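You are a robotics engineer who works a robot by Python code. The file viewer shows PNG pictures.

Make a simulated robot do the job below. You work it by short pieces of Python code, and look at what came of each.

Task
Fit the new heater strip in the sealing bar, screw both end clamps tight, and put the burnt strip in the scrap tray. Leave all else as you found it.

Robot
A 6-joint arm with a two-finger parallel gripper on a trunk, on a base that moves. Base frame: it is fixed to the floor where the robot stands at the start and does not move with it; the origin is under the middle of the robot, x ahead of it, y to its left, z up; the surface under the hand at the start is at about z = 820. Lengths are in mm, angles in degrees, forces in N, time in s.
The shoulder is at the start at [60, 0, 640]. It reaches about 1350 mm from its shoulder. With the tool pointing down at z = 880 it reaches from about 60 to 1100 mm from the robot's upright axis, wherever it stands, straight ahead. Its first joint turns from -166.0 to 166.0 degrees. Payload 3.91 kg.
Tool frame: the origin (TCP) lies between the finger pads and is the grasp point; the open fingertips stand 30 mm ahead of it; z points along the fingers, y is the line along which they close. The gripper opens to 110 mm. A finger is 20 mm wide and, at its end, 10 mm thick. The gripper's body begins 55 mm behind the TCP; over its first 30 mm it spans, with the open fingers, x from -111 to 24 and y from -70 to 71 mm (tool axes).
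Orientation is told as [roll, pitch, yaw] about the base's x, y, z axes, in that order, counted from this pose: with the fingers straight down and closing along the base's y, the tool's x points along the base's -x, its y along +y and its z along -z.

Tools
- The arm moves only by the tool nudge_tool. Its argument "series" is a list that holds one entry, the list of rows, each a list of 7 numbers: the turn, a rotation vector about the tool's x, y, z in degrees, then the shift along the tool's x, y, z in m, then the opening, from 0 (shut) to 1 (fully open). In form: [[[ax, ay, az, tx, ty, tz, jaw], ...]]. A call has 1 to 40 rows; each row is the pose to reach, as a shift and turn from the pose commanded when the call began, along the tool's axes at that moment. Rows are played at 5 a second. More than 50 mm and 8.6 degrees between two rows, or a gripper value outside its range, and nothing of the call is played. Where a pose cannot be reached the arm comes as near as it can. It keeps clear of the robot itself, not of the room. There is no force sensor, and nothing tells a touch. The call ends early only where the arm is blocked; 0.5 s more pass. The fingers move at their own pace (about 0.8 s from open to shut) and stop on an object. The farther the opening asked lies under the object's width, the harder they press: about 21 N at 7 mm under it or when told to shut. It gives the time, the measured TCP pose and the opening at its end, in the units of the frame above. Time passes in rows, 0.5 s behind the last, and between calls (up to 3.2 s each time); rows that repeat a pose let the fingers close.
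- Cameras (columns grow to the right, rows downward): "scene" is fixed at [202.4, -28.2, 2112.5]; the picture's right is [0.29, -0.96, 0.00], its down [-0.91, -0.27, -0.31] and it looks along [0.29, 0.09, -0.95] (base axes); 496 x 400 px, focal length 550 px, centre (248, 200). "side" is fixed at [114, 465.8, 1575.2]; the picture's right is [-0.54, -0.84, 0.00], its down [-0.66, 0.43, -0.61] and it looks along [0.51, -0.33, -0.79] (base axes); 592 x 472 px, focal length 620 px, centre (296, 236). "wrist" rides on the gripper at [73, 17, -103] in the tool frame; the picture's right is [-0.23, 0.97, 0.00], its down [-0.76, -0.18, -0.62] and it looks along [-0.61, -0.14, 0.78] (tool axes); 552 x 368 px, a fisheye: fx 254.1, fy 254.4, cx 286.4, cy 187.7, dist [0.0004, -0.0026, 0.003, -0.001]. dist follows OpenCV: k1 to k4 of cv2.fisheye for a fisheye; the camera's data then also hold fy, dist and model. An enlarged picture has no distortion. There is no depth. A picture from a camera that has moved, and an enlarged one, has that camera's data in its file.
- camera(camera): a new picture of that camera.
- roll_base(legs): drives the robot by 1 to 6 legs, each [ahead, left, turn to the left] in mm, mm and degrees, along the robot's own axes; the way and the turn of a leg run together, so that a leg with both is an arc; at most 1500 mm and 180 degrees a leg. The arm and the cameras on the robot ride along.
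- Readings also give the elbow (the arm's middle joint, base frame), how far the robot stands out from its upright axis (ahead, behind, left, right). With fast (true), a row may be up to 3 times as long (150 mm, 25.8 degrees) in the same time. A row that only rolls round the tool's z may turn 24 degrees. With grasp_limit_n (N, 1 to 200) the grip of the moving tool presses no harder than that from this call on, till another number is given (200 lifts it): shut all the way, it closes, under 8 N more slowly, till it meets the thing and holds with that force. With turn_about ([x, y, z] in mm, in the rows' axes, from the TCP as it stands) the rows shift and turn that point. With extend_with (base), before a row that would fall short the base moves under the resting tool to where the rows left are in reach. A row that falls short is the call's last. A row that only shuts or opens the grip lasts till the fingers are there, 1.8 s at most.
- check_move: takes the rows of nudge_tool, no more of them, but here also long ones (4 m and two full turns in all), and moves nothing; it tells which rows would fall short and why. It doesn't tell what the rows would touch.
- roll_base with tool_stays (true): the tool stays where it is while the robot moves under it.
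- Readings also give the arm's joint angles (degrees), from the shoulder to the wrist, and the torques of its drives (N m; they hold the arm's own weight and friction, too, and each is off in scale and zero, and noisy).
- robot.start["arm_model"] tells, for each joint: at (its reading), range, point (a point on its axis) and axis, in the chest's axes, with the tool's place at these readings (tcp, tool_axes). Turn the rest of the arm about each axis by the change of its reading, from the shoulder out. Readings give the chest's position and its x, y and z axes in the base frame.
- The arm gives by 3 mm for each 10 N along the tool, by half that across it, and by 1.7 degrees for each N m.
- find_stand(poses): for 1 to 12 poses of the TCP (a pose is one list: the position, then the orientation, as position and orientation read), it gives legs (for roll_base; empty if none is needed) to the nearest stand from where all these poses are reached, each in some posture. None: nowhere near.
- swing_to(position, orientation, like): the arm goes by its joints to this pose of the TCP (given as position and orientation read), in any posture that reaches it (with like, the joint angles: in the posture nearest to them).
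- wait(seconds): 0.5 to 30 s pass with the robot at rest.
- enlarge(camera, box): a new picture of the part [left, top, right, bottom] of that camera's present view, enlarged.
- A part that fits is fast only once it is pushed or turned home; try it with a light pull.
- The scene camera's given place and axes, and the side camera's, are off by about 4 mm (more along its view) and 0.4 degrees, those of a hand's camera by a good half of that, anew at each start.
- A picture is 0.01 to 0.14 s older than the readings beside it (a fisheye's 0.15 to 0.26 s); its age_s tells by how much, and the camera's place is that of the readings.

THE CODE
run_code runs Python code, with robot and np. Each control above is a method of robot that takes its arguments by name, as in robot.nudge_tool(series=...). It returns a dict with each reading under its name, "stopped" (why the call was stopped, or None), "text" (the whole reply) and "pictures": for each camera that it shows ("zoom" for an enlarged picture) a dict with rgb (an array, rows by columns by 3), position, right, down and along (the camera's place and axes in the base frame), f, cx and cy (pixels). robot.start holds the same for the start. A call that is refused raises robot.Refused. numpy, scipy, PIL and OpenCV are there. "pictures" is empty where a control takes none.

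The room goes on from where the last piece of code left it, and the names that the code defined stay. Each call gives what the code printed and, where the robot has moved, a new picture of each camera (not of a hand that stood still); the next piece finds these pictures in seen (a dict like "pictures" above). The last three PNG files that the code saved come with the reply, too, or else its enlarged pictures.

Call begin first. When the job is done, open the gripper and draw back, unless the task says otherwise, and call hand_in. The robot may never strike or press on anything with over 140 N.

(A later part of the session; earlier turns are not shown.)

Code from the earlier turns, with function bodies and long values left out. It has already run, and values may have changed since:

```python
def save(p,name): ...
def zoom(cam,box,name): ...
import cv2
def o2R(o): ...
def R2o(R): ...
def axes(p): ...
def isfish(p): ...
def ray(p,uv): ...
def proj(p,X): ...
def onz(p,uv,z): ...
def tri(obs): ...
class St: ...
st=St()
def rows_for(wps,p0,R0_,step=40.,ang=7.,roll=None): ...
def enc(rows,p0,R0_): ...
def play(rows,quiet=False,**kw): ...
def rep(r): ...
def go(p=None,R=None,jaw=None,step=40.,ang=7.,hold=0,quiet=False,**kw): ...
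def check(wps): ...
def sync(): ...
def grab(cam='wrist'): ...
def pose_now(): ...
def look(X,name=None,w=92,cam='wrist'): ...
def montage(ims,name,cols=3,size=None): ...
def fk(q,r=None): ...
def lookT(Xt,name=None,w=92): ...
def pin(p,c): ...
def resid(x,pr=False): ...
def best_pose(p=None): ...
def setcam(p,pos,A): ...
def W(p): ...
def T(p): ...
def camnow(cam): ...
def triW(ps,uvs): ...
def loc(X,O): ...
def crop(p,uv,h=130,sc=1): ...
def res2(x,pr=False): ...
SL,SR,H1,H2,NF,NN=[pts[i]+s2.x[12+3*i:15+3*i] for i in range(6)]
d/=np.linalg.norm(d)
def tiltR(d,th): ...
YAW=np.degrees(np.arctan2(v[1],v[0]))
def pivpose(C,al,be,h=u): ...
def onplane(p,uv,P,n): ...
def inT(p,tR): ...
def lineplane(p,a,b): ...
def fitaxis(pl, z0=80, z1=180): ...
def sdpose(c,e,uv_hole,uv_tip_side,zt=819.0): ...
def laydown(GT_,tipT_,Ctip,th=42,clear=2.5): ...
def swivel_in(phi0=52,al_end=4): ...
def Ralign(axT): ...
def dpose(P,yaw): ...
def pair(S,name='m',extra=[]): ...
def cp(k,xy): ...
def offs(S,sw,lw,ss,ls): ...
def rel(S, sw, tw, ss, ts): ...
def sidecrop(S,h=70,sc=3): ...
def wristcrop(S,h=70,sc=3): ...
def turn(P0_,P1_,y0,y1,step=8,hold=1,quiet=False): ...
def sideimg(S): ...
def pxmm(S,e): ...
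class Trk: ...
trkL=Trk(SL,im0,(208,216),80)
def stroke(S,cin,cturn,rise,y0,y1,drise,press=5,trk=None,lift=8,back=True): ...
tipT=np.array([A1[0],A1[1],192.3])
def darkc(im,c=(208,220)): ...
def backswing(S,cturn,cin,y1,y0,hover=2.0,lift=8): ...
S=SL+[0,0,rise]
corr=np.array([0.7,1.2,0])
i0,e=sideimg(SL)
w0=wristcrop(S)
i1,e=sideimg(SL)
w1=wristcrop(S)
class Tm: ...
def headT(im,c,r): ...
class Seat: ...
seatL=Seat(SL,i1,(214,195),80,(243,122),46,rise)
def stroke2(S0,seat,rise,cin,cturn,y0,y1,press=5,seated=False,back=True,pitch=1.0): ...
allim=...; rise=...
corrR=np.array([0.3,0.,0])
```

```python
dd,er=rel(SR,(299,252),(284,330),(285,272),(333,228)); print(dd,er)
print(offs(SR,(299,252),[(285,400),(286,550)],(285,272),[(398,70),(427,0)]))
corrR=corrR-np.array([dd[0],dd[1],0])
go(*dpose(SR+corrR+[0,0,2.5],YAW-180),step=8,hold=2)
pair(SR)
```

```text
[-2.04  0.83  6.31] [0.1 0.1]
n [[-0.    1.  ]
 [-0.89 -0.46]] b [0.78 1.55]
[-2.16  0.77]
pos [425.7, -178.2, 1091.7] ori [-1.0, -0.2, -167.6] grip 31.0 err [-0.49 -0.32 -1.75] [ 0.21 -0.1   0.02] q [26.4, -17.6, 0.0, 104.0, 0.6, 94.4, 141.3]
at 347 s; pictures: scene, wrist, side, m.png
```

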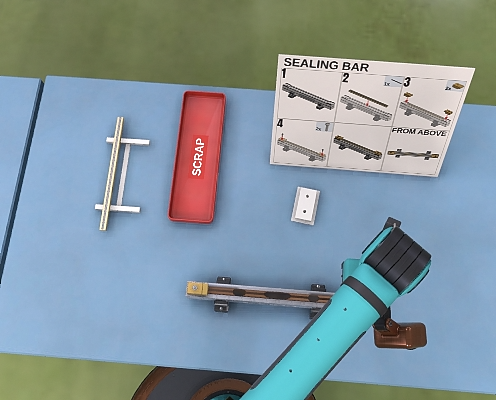

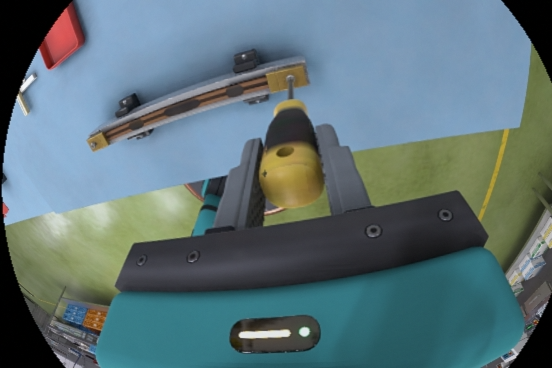

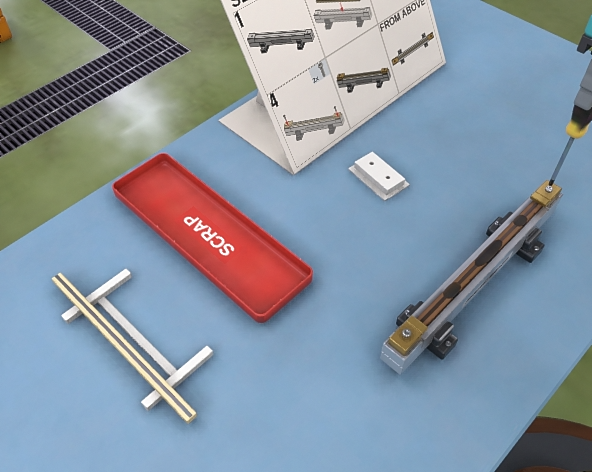

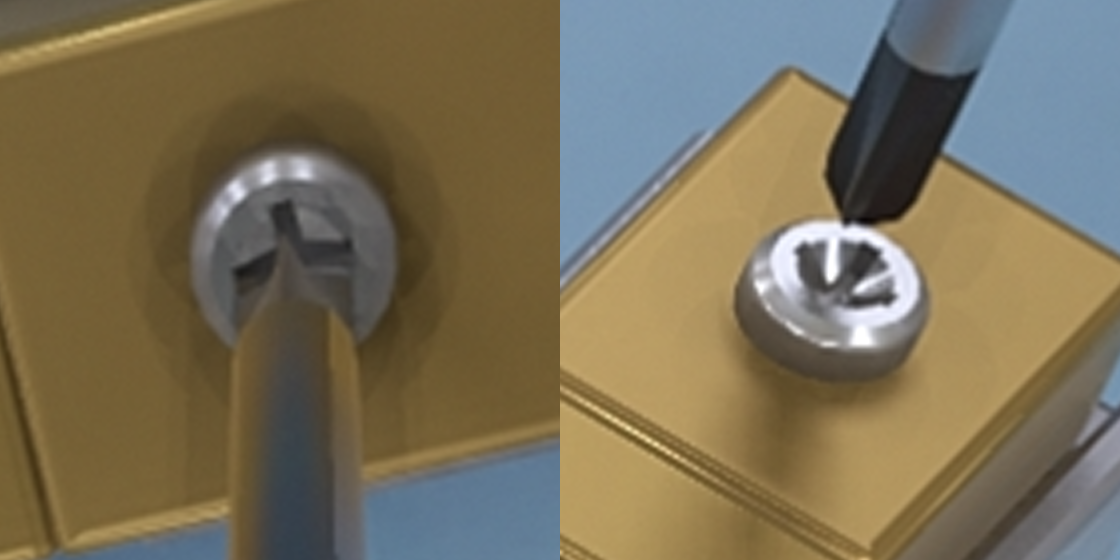

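```python
dd,er=rel(SR,(293,266),(296,297),(285,272),(306,217)); print(dd,er)
corrR=corrR-np.array([dd[0],dd[1],0])*0.7; print(corrR)
ims=[]
for dz in (-2,-4.5,-7):
    r=go(*dpose(SR+corrR+[0,0,dz],YAW-180),step=1.5,hold=2); print(r['joint torques']); im,e=sideimg(SR); ims.append(im)
ims.append(wristcrop(SR)); montage(ims,'m',cols=4)
```

```text
[0.02 0.   4.87] [0.27 0.27]
[ 2.33 -0.83  0.  ]
pos [425.7, -178.4, 1088.9] ori [-1.1, -0.4, -167.5] grip 31.0 err [-0.47 -0.52 -0.05] [0.26 0.12 0.12] q [26.4, -17.6, 0.0, 104.5, 0.7, 94.1, 141.3]
[-3.62, -7.56, 1.45, -24.39, 0.27, 0.18, 0.19]
pos [424.3, -178.6, 1086.8] ori [-0.9, -0.3, -167.7] grip 31.0 err [-1.87 -0.72  0.35] [ 0.09 -0.02 -0.08] q [26.3, -17.7, 0.0, 104.8, 0.5, 93.8, 141.4]
[-3.85, -7.88, 0.58, -22.79, 0.24, 0.16, 0.18]
pos [423.9, -178.3, 1086.8] ori [-0.9, -0.1, -167.7] grip 31.0 err [-2.27 -0.42  2.85] [ 0.13 -0.22 -0.08] q [26.3, -17.8, 0.0, 104.8, 0.5, 93.7, 141.4]
[-3.49, -3.81, 0.61, -20.15, 0.25, 0.57, 0.23]
at 351 s; pictures: scene, wrist, side, m.png
```

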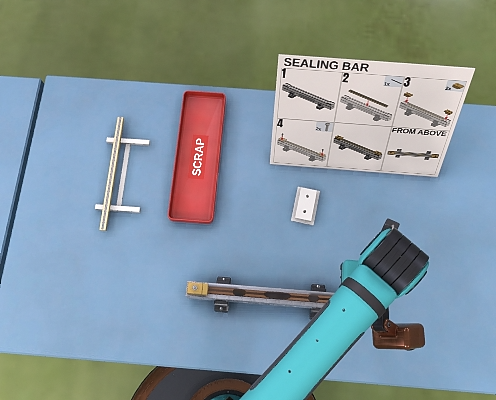

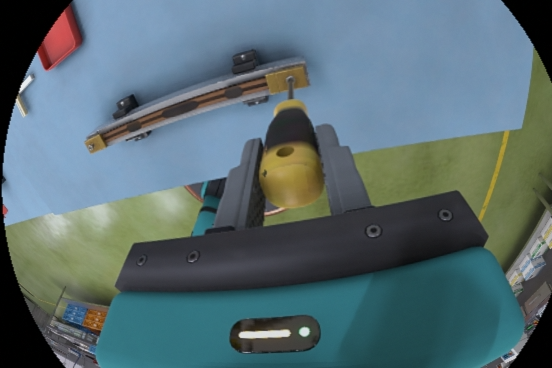

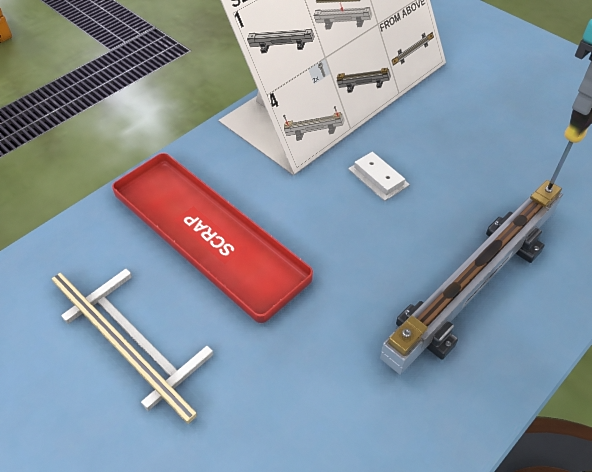

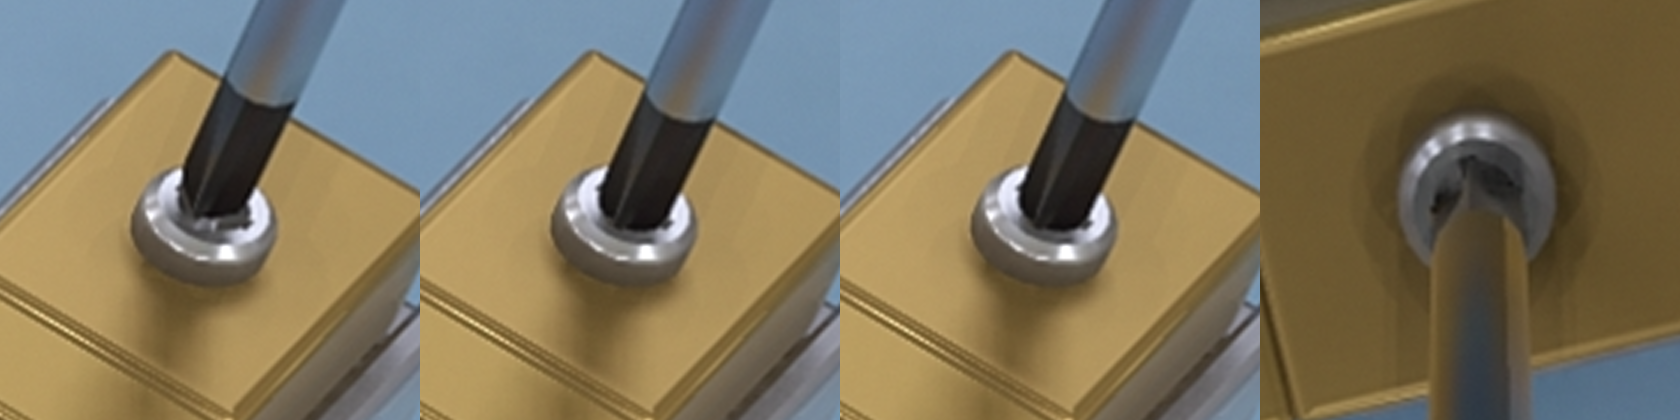

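```python
seatR=Seat(SR,ims[2],(206,220),72,(262,112),44,0.); seatR.e=e
SRc=SR+[0,0,-1.5]; P=SRc+np.array([2.0,-0.7,-5.5]); y=YAW-180; ims=[]
for k in range(8):
    r=turn(P,P,y,y+2.5,hold=1,quiet=True); y+=2.5
    t7=[r['joint torques'][6]]+[robot.wait(seconds=0.5)['joint torques'][6] for _ in range(2)]
    print(round(y-YAW+180,1),np.round(np.mean(t7),2),r['grip_width'],round(r['orientation'][2]-R2o(st.R)[2],2)); 
    if k%2==1: ims.append(wristcrop(SR,50,4))
montage(ims,'m',cols=4)
P2=SRc+np.array([1.3,-0.5,-5.5])
r=turn(P,P2,y,y+40,step=5,quiet=True); y+=40; o=seatR(); print(o['d'],o['rise'],o['q'])
r=turn(P2,P2+[0,0,0.6],y,YAW+90,step=7.5); o2=seatR(); print(o2['d'],o2['rise'],o2['q'])
backswing(SRc+[0,0,0.75],(1.3,-0.5),corrR,YAW+90,YAW-182); o3=seatR(); print(o3['d'],o3['rise'],o3['q'])
montage([o['im'],o2['im'],o3['im'],wristcrop(SR)],'n',cols=4)
```

```text
2.5 0.2 31.0 0.02
5.0 0.21 31.0 -0.18
7.5 0.14 31.0 -0.38
10.0 0.16 31.0 -0.48
12.5 0.18 31.0 -0.48
15.0 0.13 31.0 -0.28
17.5 0.25 31.0 -0.28
20.0 0.19 31.0 -0.28
[5 3] 0.0 (0.99, 0.78)
pos [423.3, -178.6, 1088.0] ori [-0.6, -0.2, 102.2] grip 31.0 err [-0.26  0.86  3.45] [-0.18  0.18 -0.18] q [26.5, -18.2, 0.0, 105.1, 0.5, 92.8, -128.5]
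[0 4] 0.58 (0.99, 0.96)
[ 21 -49] 0.73 (0.99, 0.86)
at 382 s; pictures: scene, wrist, side, m.png, n.png
```

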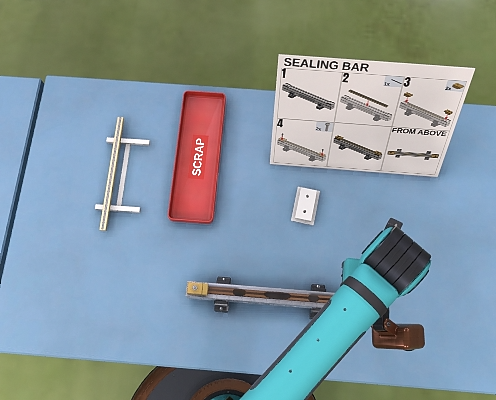

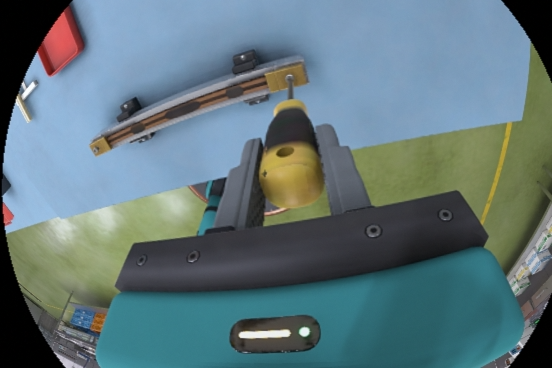

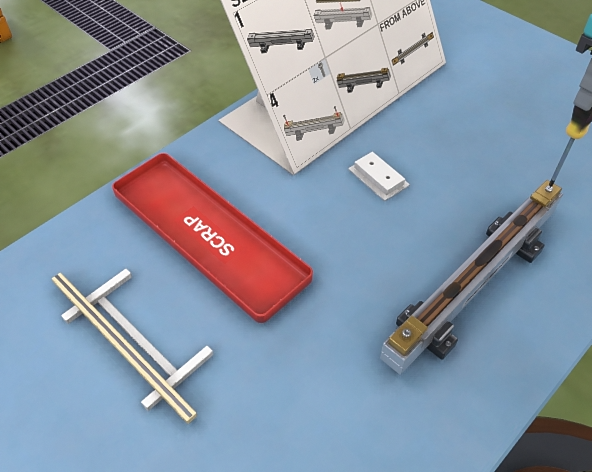

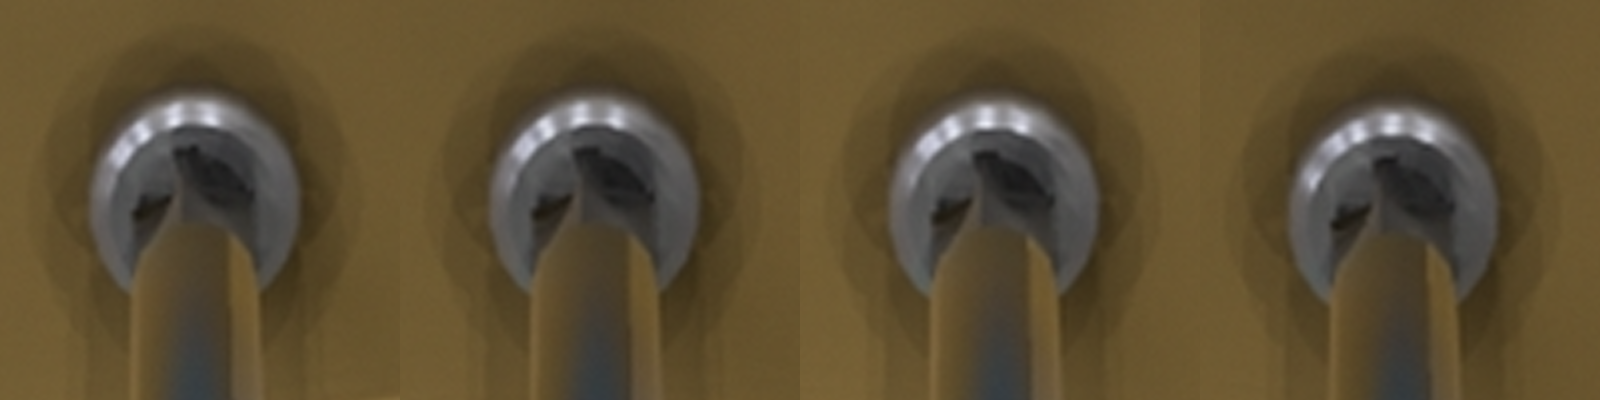

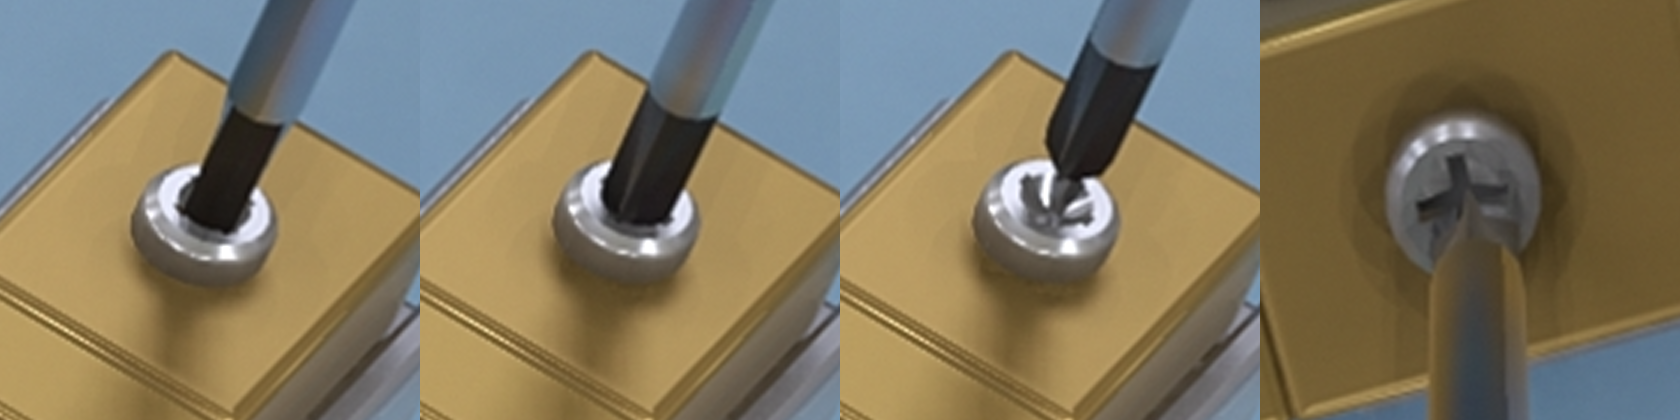

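```python
rise=0.73; corrR=np.array([1.9,-0.1,0]); allim=[]
go(*dpose(SRc+corrR+[0,0,rise+2],YAW-182),hold=1,quiet=True)
for k in range(5):
    ok,ims,nr=stroke2(SRc,seatR,rise,corrR,(1.3,-0.3),YAW-182,YAW+90,press=5.3); allim+=ims
    if not ok or nr-rise<0.4: rise=nr; break
    rise=nr
montage(allim,'m',cols=6,size=260); print(rise)
```

```text
seat [0 3] 0.58 | end [0 3] 1.45 (0.99, 0.87) t7 0.21 t4 -19.27 | hover [  9 -38] 1.35 (0.99, 0.87)
seat [-2  2] 1.45 | end [1 1] 2.18 (0.98, 0.84) t7 0.13 t4 -20.25 | hover [ 18 -30] 2.18 (0.98, 0.86)
seat [-1  4] 2.18 | end [2 2] 2.96 (0.98, 0.84) t7 0.19 t4 -19.67 | hover [ 23 -40] 2.96 (0.98, 0.87)
seat [1 4] 2.96 | end [1 1] 3.73 (0.98, 0.83) t7 0.26 t4 -20.98 | hover [  2 -43] 3.73 (0.97, 0.85)
seat [0 1] 3.73 | end [2 2] 3.96 (0.98, 0.83) t7 0.19 t4 -21.75 | hover [ -1 -48] 4.3 (0.97, 0.87)
4.3
at 479 s; pictures: scene, wrist, side, m.png
```

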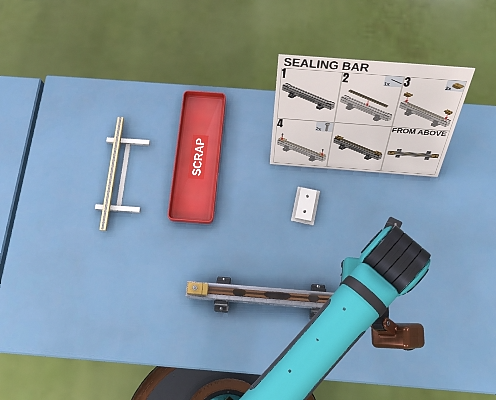

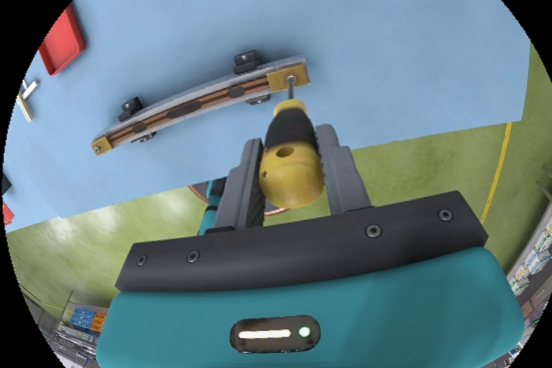

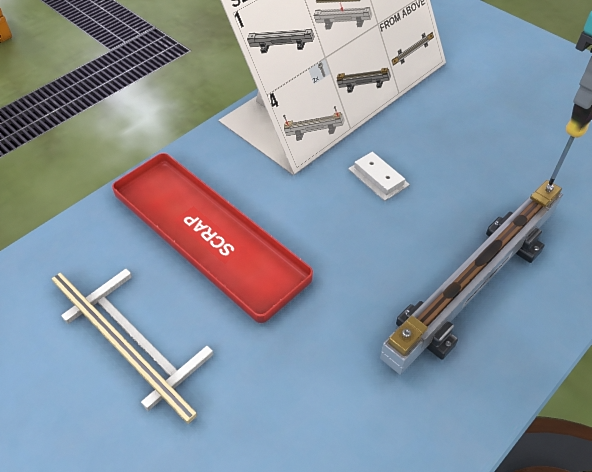

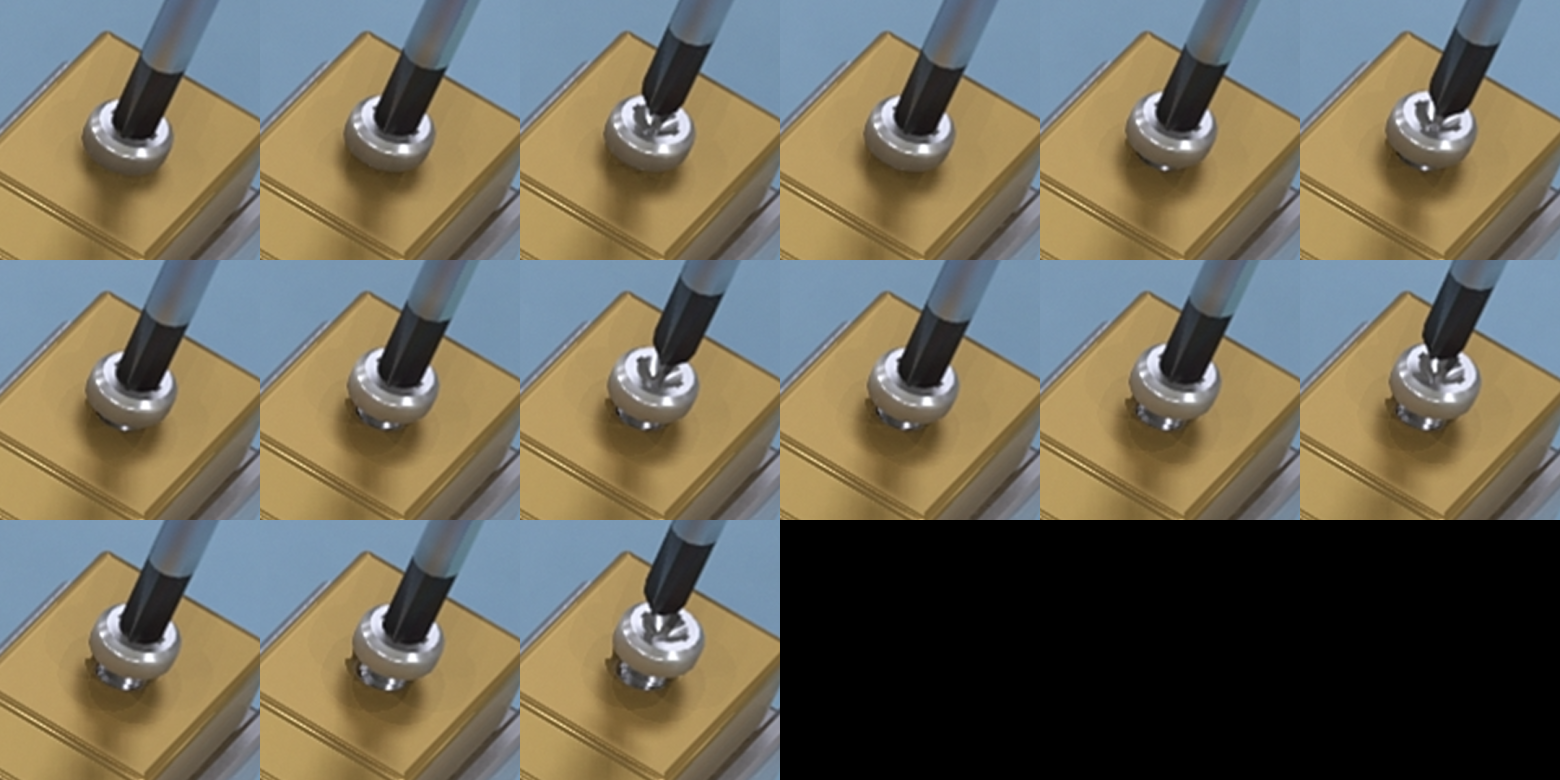

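```python
go(*dpose(SR+[0,0,40],YAW-182),step=8,quiet=True)
go([480,-110,1130],tiltR(d,90),quiet=True)
Ct=np.array([546.2,-155.2,822])+15*d
pose,el0,el1=laydown(np.array([-1.5,0,20.]),tipT,Ct,th=50,clear=1.5); print(el0,el1,pose(el0)[0],pose(el1)[0])
go(*pose(el0,90),quiet=True); go(*pose(el0,6),step=20,quiet=True)
rows=[(*pose(el0,0),0)]+[(*pose(e_),0) for e_ in np.linspace(el0,el1+3,18)]
play(rows+[rows[-1]])
```

```text
50.28948854381695 5 [525.51 -48.08 968.92] [513.84  12.37 851.38]
pos [511.9, 13.0, 861.5] ori [0.1, -40.4, -79.5] grip 31.6 err [-2.13  1.63  1.16] [-0.38 -0.15 -0.37] q [-18.5, -10.1, 0.0, 127.6, -42.0, 74.0, 114.1]
at 491 s; pictures: scene, wrist, side
```

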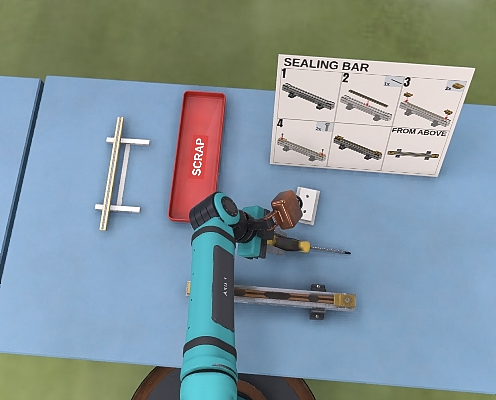

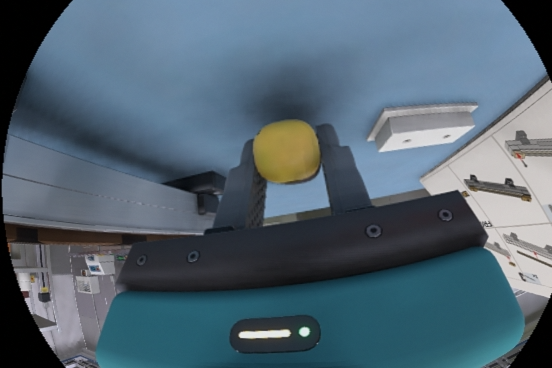

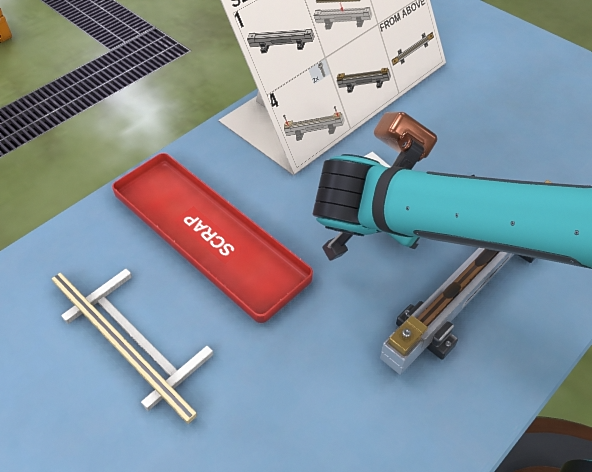

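```python
go(*pose(el1+0.3),step=3,hold=1)
go(jaw=0.32,hold=3,quiet=True); go(jaw=0.5,hold=2,quiet=True)
go(st.p-st.R[:,2]*30+[0,0,50],tiltR(d,60),step=20,quiet=True)
go([440,80,1010],[0,0,YAW-90],jaw=0.22,quiet=True)
Rk=o2R([0,0,YAW-90])
go([SL[0]+0.5,SL[1]+0.5,945],Rk,hold=2)
S=SL+[0,0,3.9]
a=look(S,w=92); e=look(S+[0,0,10],w=98,cam='side'); f=look(Ct-110*d,w=120,cam='scene'); montage([a,e,f],'m')
```

```text
pos [511.8, 13.5, 854.8] ori [0.0, -40.5, -79.0] grip 31.5 err [-2.05  1.21  2.53] [-0.49 -0.1   0.07] q [-18.6, -9.9, 0.0, 128.3, -42.2, 73.2, 114.6]
pos [348.9, 151.2, 942.5] ori [0.0, 0.0, -77.4] grip 24.3 err [-1.74  0.1  -2.5 ] [-0.   -0.    0.22] q [-27.6, -26.4, 0.0, 125.7, -0.1, 80.6, 105.0]
at 499 s; pictures: scene, wrist, side, m.png
```

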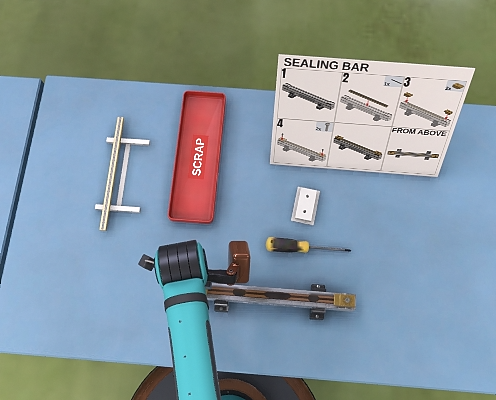

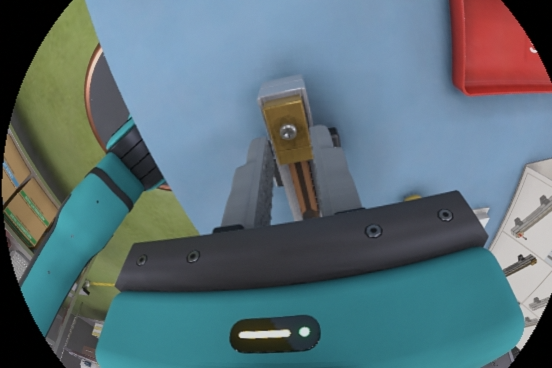

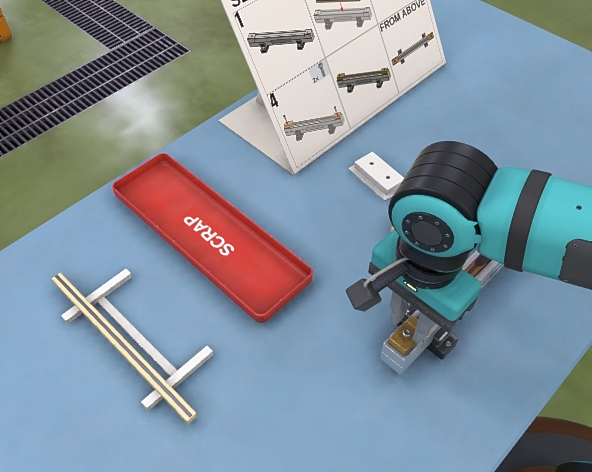

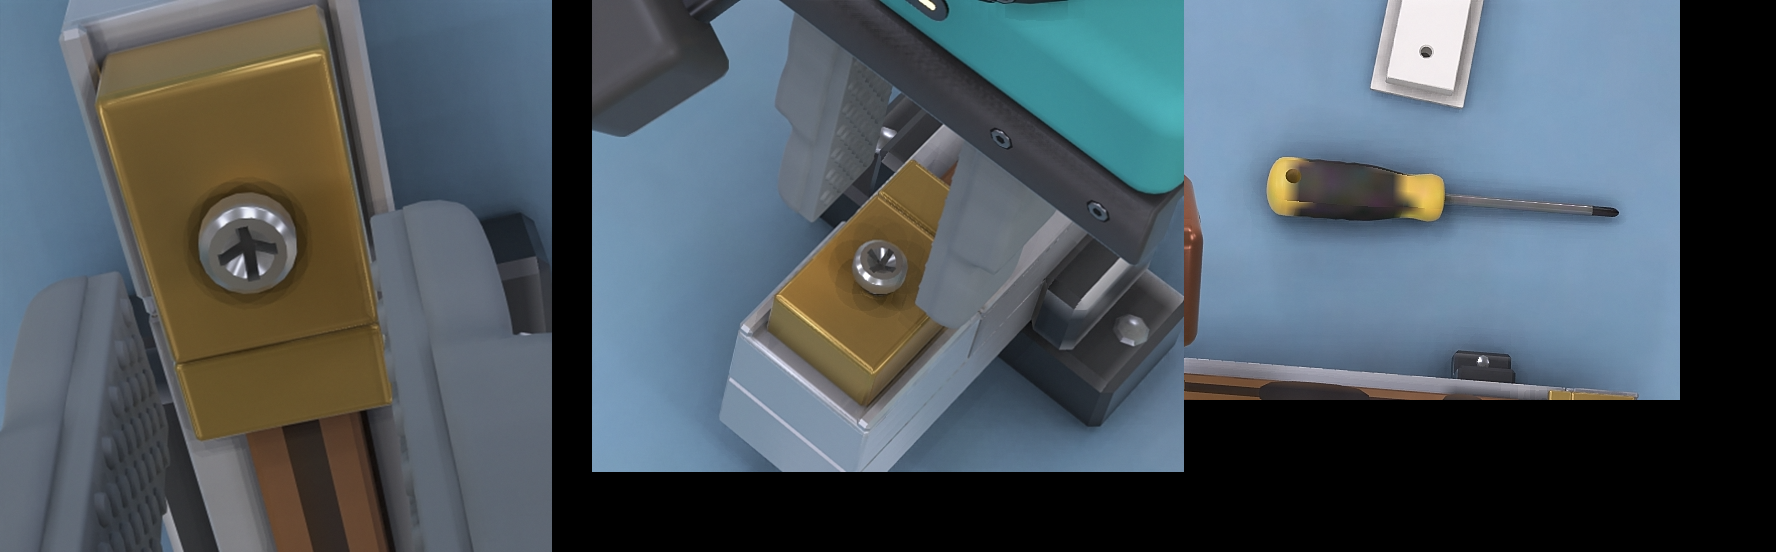

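```python
t,R=best_pose(a); print(t)
for zt in (48,49,50,51):
    c4=[onz(T(a),uv,zt) for uv in [(97,100),(328,50),(196,442),(392,402)]]; print(zt,np.linalg.norm(c4[0]-c4[1]),np.linalg.norm(c4[2]-c4[3]),np.linalg.norm(c4[0]-c4[2]),np.linalg.norm(c4[1]-c4[3]))
sT=onz(T(a),(249,250),t[2]-901.6); print(sT, onz(W(a),(249,250),901.6), onz(W(e),(289,263),901.6))
tgt=st.p+Rk@np.array([sT[0],sT[1],0]); tgt[2]=st.p[2]-(t[2]-(894.5+30+1.5)); print(tgt)
go(tgt,Rk,step=6,hold=2)
a=look(S,w=92); t,R=best_pose(a); print(t,proj(T(a),[0,0,t[2]-901.6]))
e=look(S+[0,0,10],w=98,cam='side'); montage([a,e],'m',cols=2)
```

```text
[350.03 150.55 942.67]
48 24.985432510043672 24.87992979431783 44.76771726475708 44.168034731010636
49 25.149289127513132 25.04309451589453 45.061307808762415 44.45769250533123
50 25.3131457449826 25.206259237471226 45.35489835276776 44.74735027965187
51 25.47700236245206 25.36942395904792 45.648488896773095 45.03700805397247
[ 3.68 -0.7  41.07] [348.55 153.97 901.6 ] [349.71 151.3  901.6 ]
[349.16 154.54 928.33]
pos [346.4, 155.2, 928.8] ori [0.0, 0.1, -77.4] grip 24.3 err [-2.76  0.66  0.47] [0.1  0.02 0.22] q [-28.4, -26.2, 0.0, 127.1, 0.1, 79.0, 105.8]
[346.82 155.29 928.65] [233.78 243.51]
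at 500 s; pictures: scene, wrist, side, m.png
```

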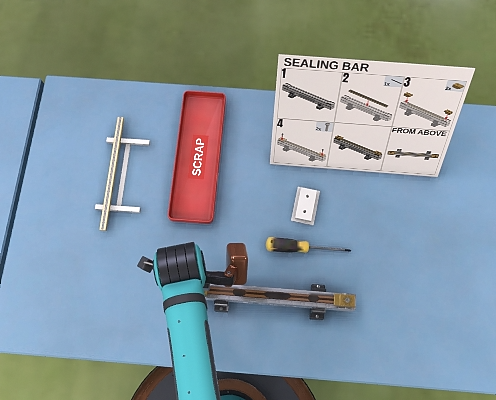

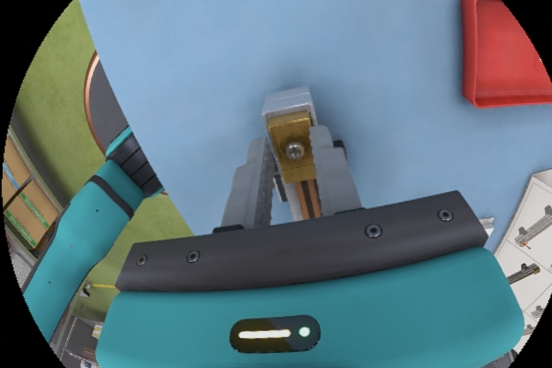

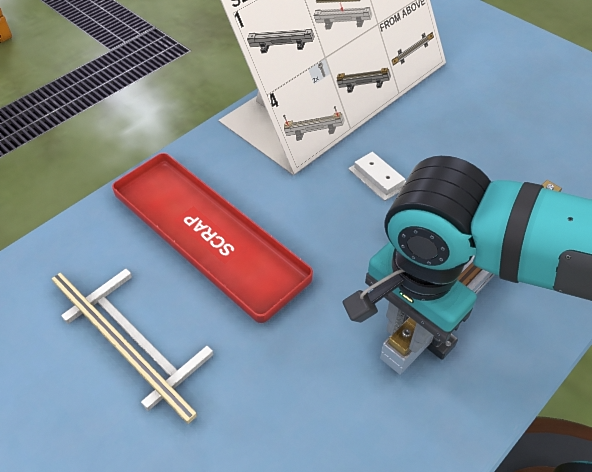

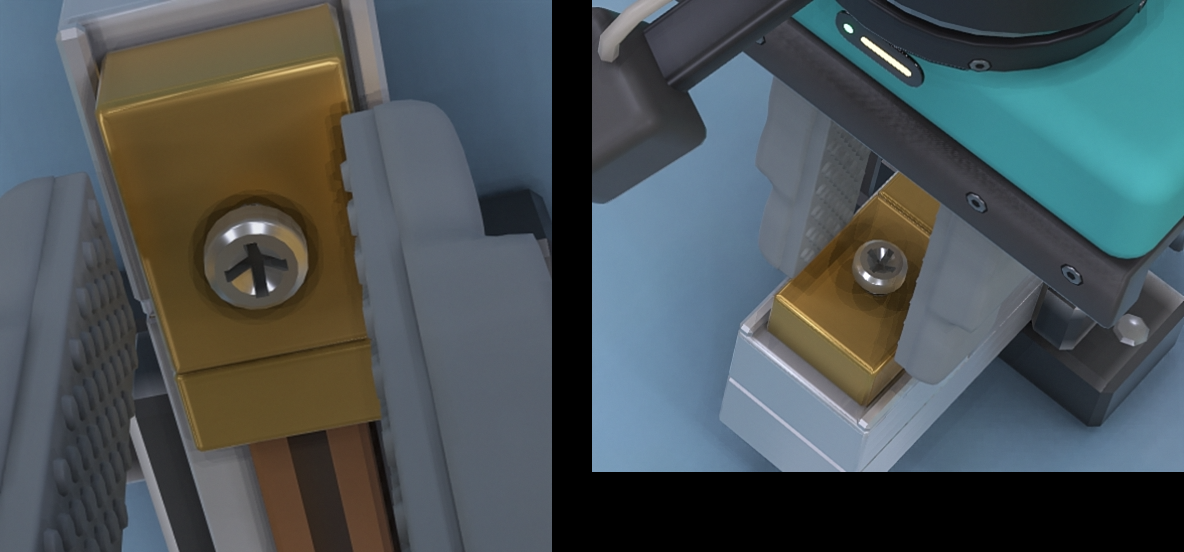

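```python
print(onz(T(a),(257,266),27))
for zt in (33,34,35):
    c4=[onz(T(a),uv,zt) for uv in [(95,113),(341,57),(196,451)]]; print(zt,np.linalg.norm(c4[0]-c4[1]),np.linalg.norm(c4[0]-c4[2]))
go(st.p+Rk@np.array([-1.2,1.6,3.0]),Rk,jaw=0.17,step=2,hold=3)
a=look(S,w=92); print(proj(T(a),[0,0,24]))
go(jaw=0.0,hold=4)
b=look(S,w=92); montage([a,b],'m',cols=2)
```

```text
[-3.09  1.76 27.  ]
33 24.964864112246666 43.97824323527461
34 25.146448534507332 44.29812336176002
35 25.328032956768 44.618003488245414
pos [348.0, 154.5, 925.8] ori [-0.1, 0.1, -77.4] grip 18.7 err [-2.98  0.79  0.47] [0.08 0.12 0.22] q [-28.1, -26.1, 0.0, 127.3, 0.1, 78.8, 105.5]
[253.08 248.99]
pos [347.9, 154.1, 926.0] ori [-0.1, 0.1, -77.4] grip 9.9 err [-3.08  0.39  0.67] [0.08 0.12 0.22] q [-28.0, -26.1, 0.0, 127.3, 0.1, 78.8, 105.4]
at 502 s; pictures: scene, wrist, side, m.png
```

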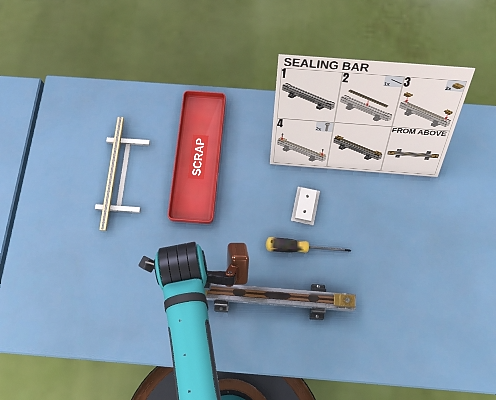

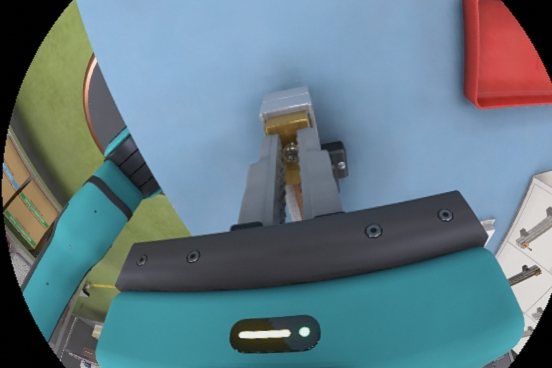

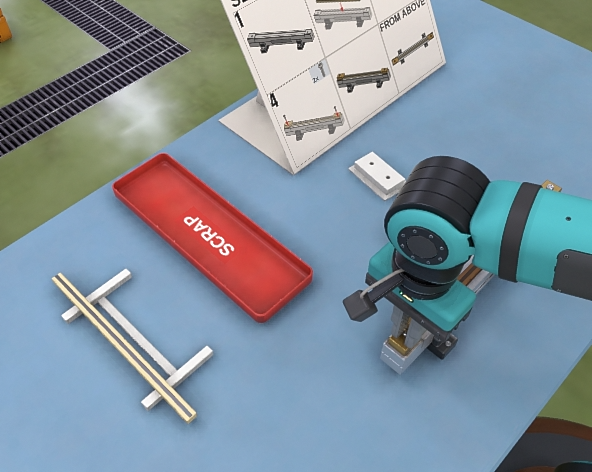

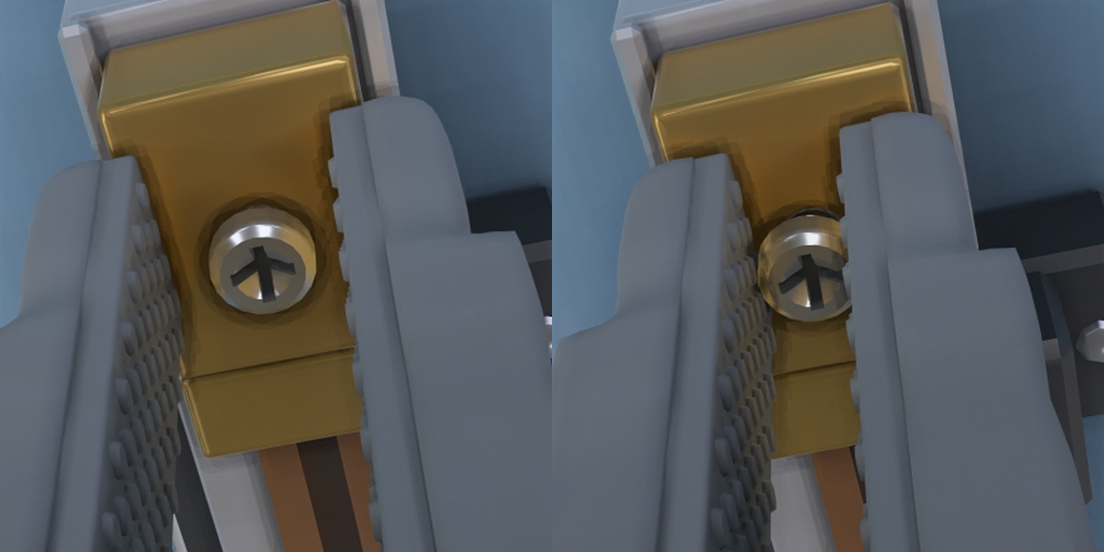

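```python
pickL=st.p.copy()
go(st.p+[0,0,6],step=1.5,hold=1)
a=lookT([0,0,35],w=92); e=look(S+[0,0,10],w=98,cam='side')
go(st.p+[0,0,22],step=3,hold=1)
b=lookT([0,0,35],w=92); f=look(S+[0,0,10],w=98,cam='side')
montage([a,e,b,f],'m',cols=2)
```

```text
pos [348.9, 154.5, 931.9] ori [-0.1, 0.1, -77.4] grip 9.9 err [-2.08  0.79  0.57] [0.08 0.12 0.22] q [-28.0, -26.0, 0.0, 126.6, 0.1, 79.4, 105.4]
pos [350.0, 153.8, 953.2] ori [-0.1, 0.1, -77.4] grip 9.9 err [-0.98  0.09 -0.13] [0.08 0.12 0.22] q [-28.0, -26.1, 0.0, 124.5, 0.1, 81.7, 105.4]
at 506 s; pictures: scene, wrist, side, m.png
```

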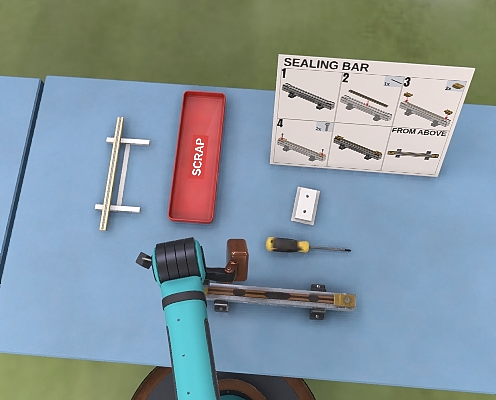

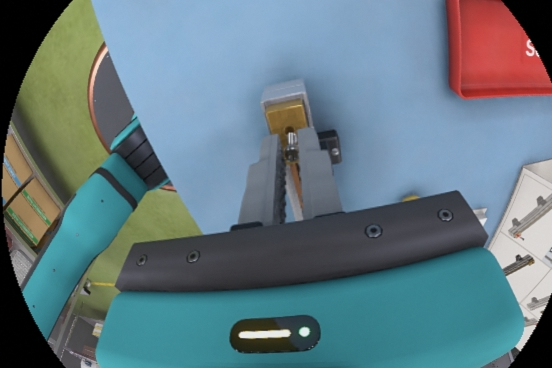

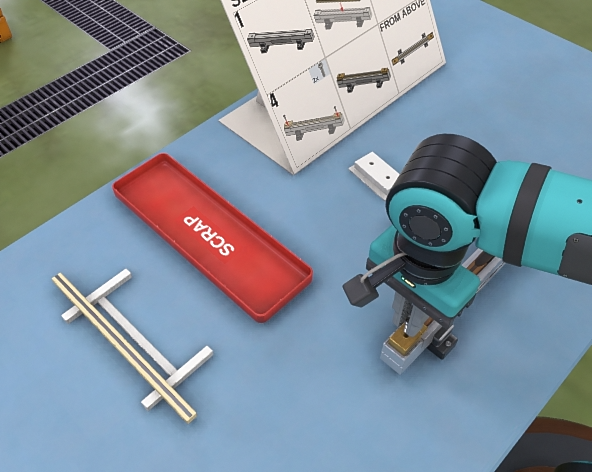

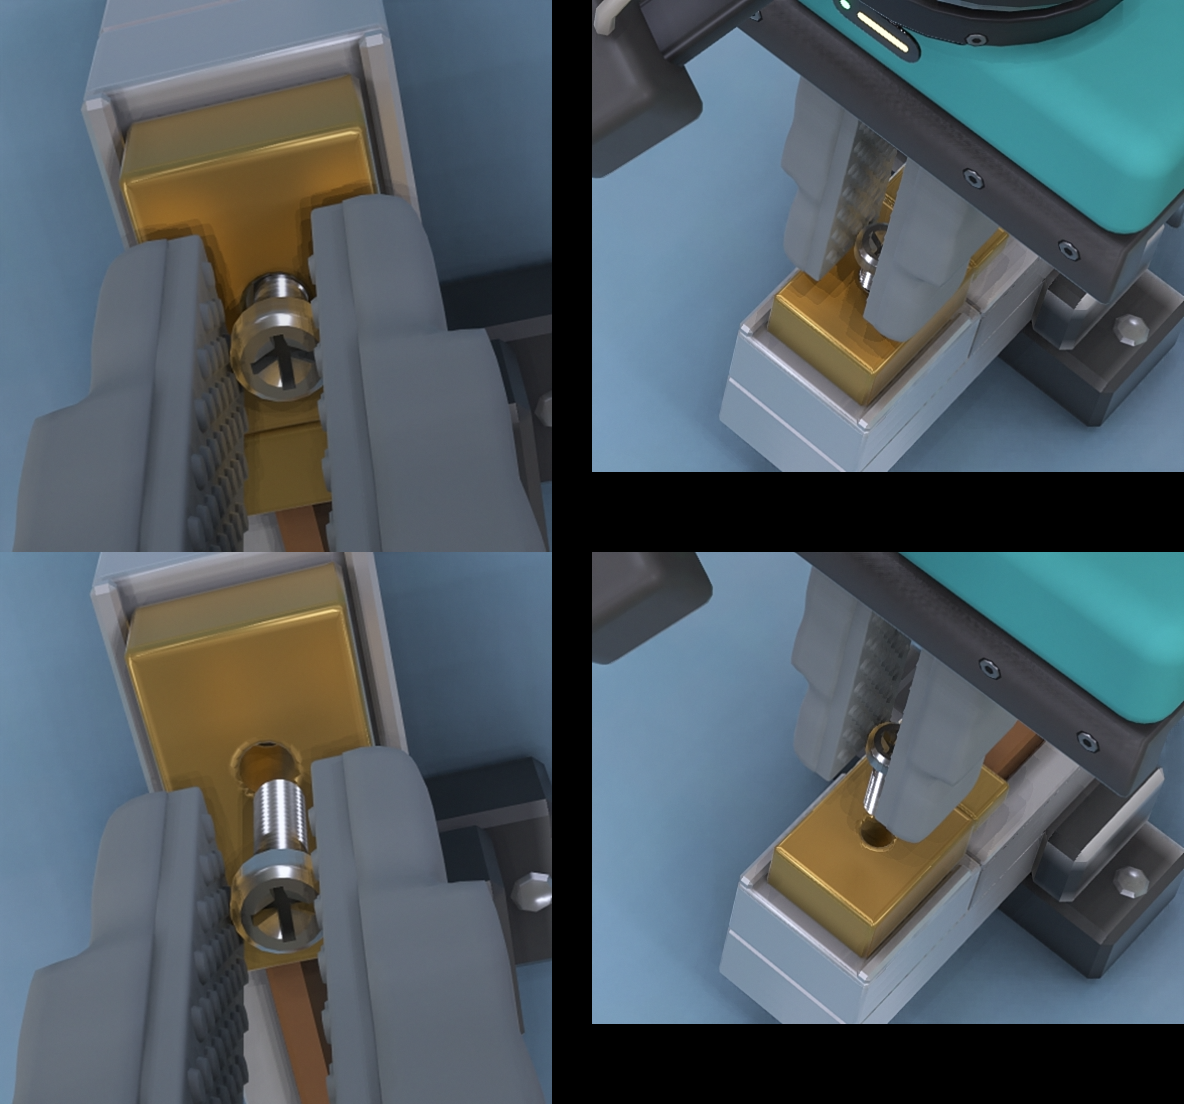

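```python
hT=onz(T(b),(283,365),24.3); print(hT)
for zt in (42,44,46,48,50): print(onz(T(b),(277,229),zt)-[2.9,0.5,0])
print('dia',np.linalg.norm(onz(T(b),(253,260),43)-onz(T(b),(304,255),43)))
sT=np.array([hT[0],hT[1],46.])
def spose(P,R=Rk): return np.array(P,float)-R@sT,R
go(st.p+[0,0,30],quiet=True)
go(*spose(H1+[0,0,95]),quiet=True); go(*spose(H1+[0,0,25]),step=20,quiet=True); go(*spose(H1+[0,0,5]),step=6,hold=2)
def pair2(S,name='m',h=90,sc=3):
    c=look(S+[0,0,8],w=92); e=look(S+[0,0,5],w=98,cam='side')
    cu=np.round(proj(W(c),S+[0,0,4])); eu=np.round(proj(W(e),S+[0,0,4]))
    montage([crop(c,cu,h,sc),crop(e,eu,h,sc)],name,cols=2); st.pr=(c,cu,e,eu); st.hs=(h,sc)
def cp(k,xy): return st.pr[2*k+1]+np.array(xy)/st.hs[1]-st.hs[0]
_pair=pair
def pair(S,name='m',extra=[]): _pair(S,name,extra); st.hs=(70,4)
pair2(H1)
```

```text
[-3.63 -0.18 24.3 ]
[-0.16  0.41 42.  ]
[-1.14  0.23 44.  ]
[-2.11  0.05 46.  ]
[-3.09 -0.13 48.  ]
[-4.07 -0.31 50.  ]
dia 5.715410054273747
pos [607.9, -30.0, 889.4] ori [-0.2, 0.1, -77.3] grip 9.9 err [-1.23  0.97 -0.05] [0.05 0.22 0.32] q [3.2, -3.0, 0.0, 112.4, 0.1, 70.7, 74.2]
at 511 s; pictures: scene, wrist, side, m.png
```

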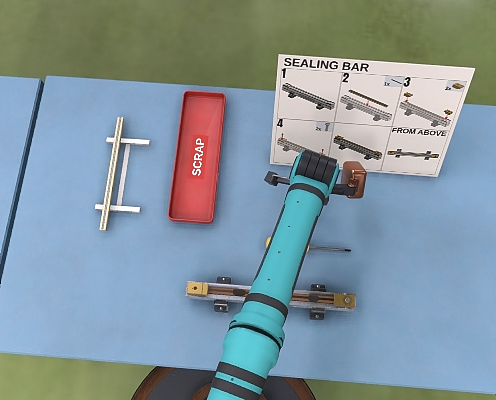

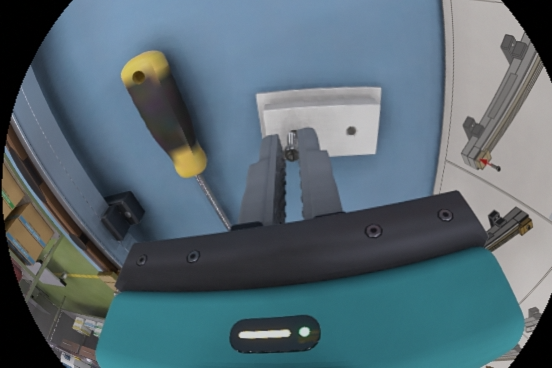

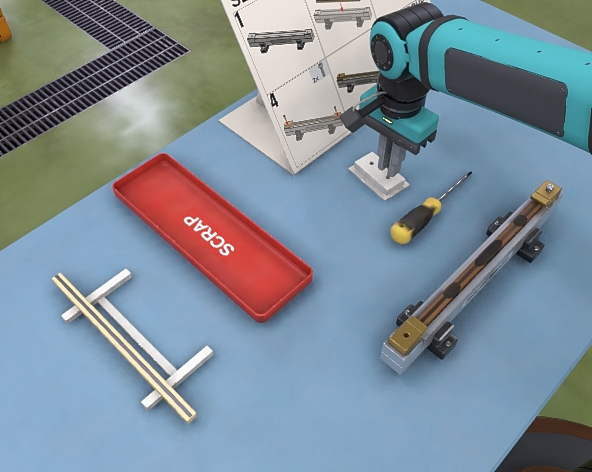

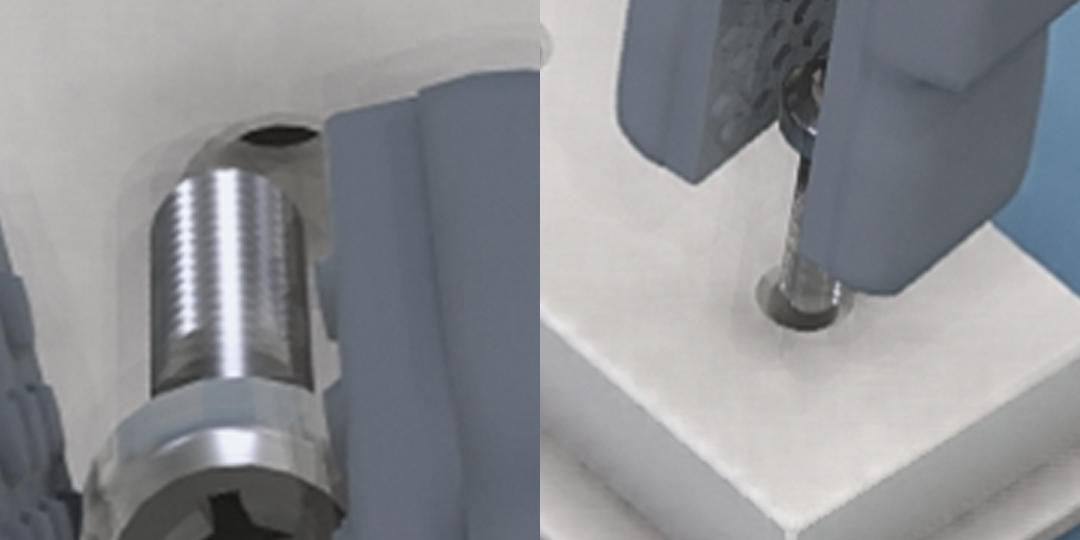

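```python
dd,er=rel(H1,(283,205),(228,235),(265,296),(273,290)); print(dd,er)
go(st.p-np.array([dd[0],dd[1],0]),hold=2)
pair2(H1)
```

```text
[-2.1   0.87  3.42] [0.36 0.36]
pos [609.7, -32.1, 888.4] ori [-0.2, 0.1, -77.3] grip 9.9 err [-1.54 -0.26 -1.05] [0.05 0.22 0.32] q [3.4, -2.8, 0.0, 112.2, 0.1, 70.6, 74.1]
at 512 s; pictures: scene, wrist, side, m.png
```

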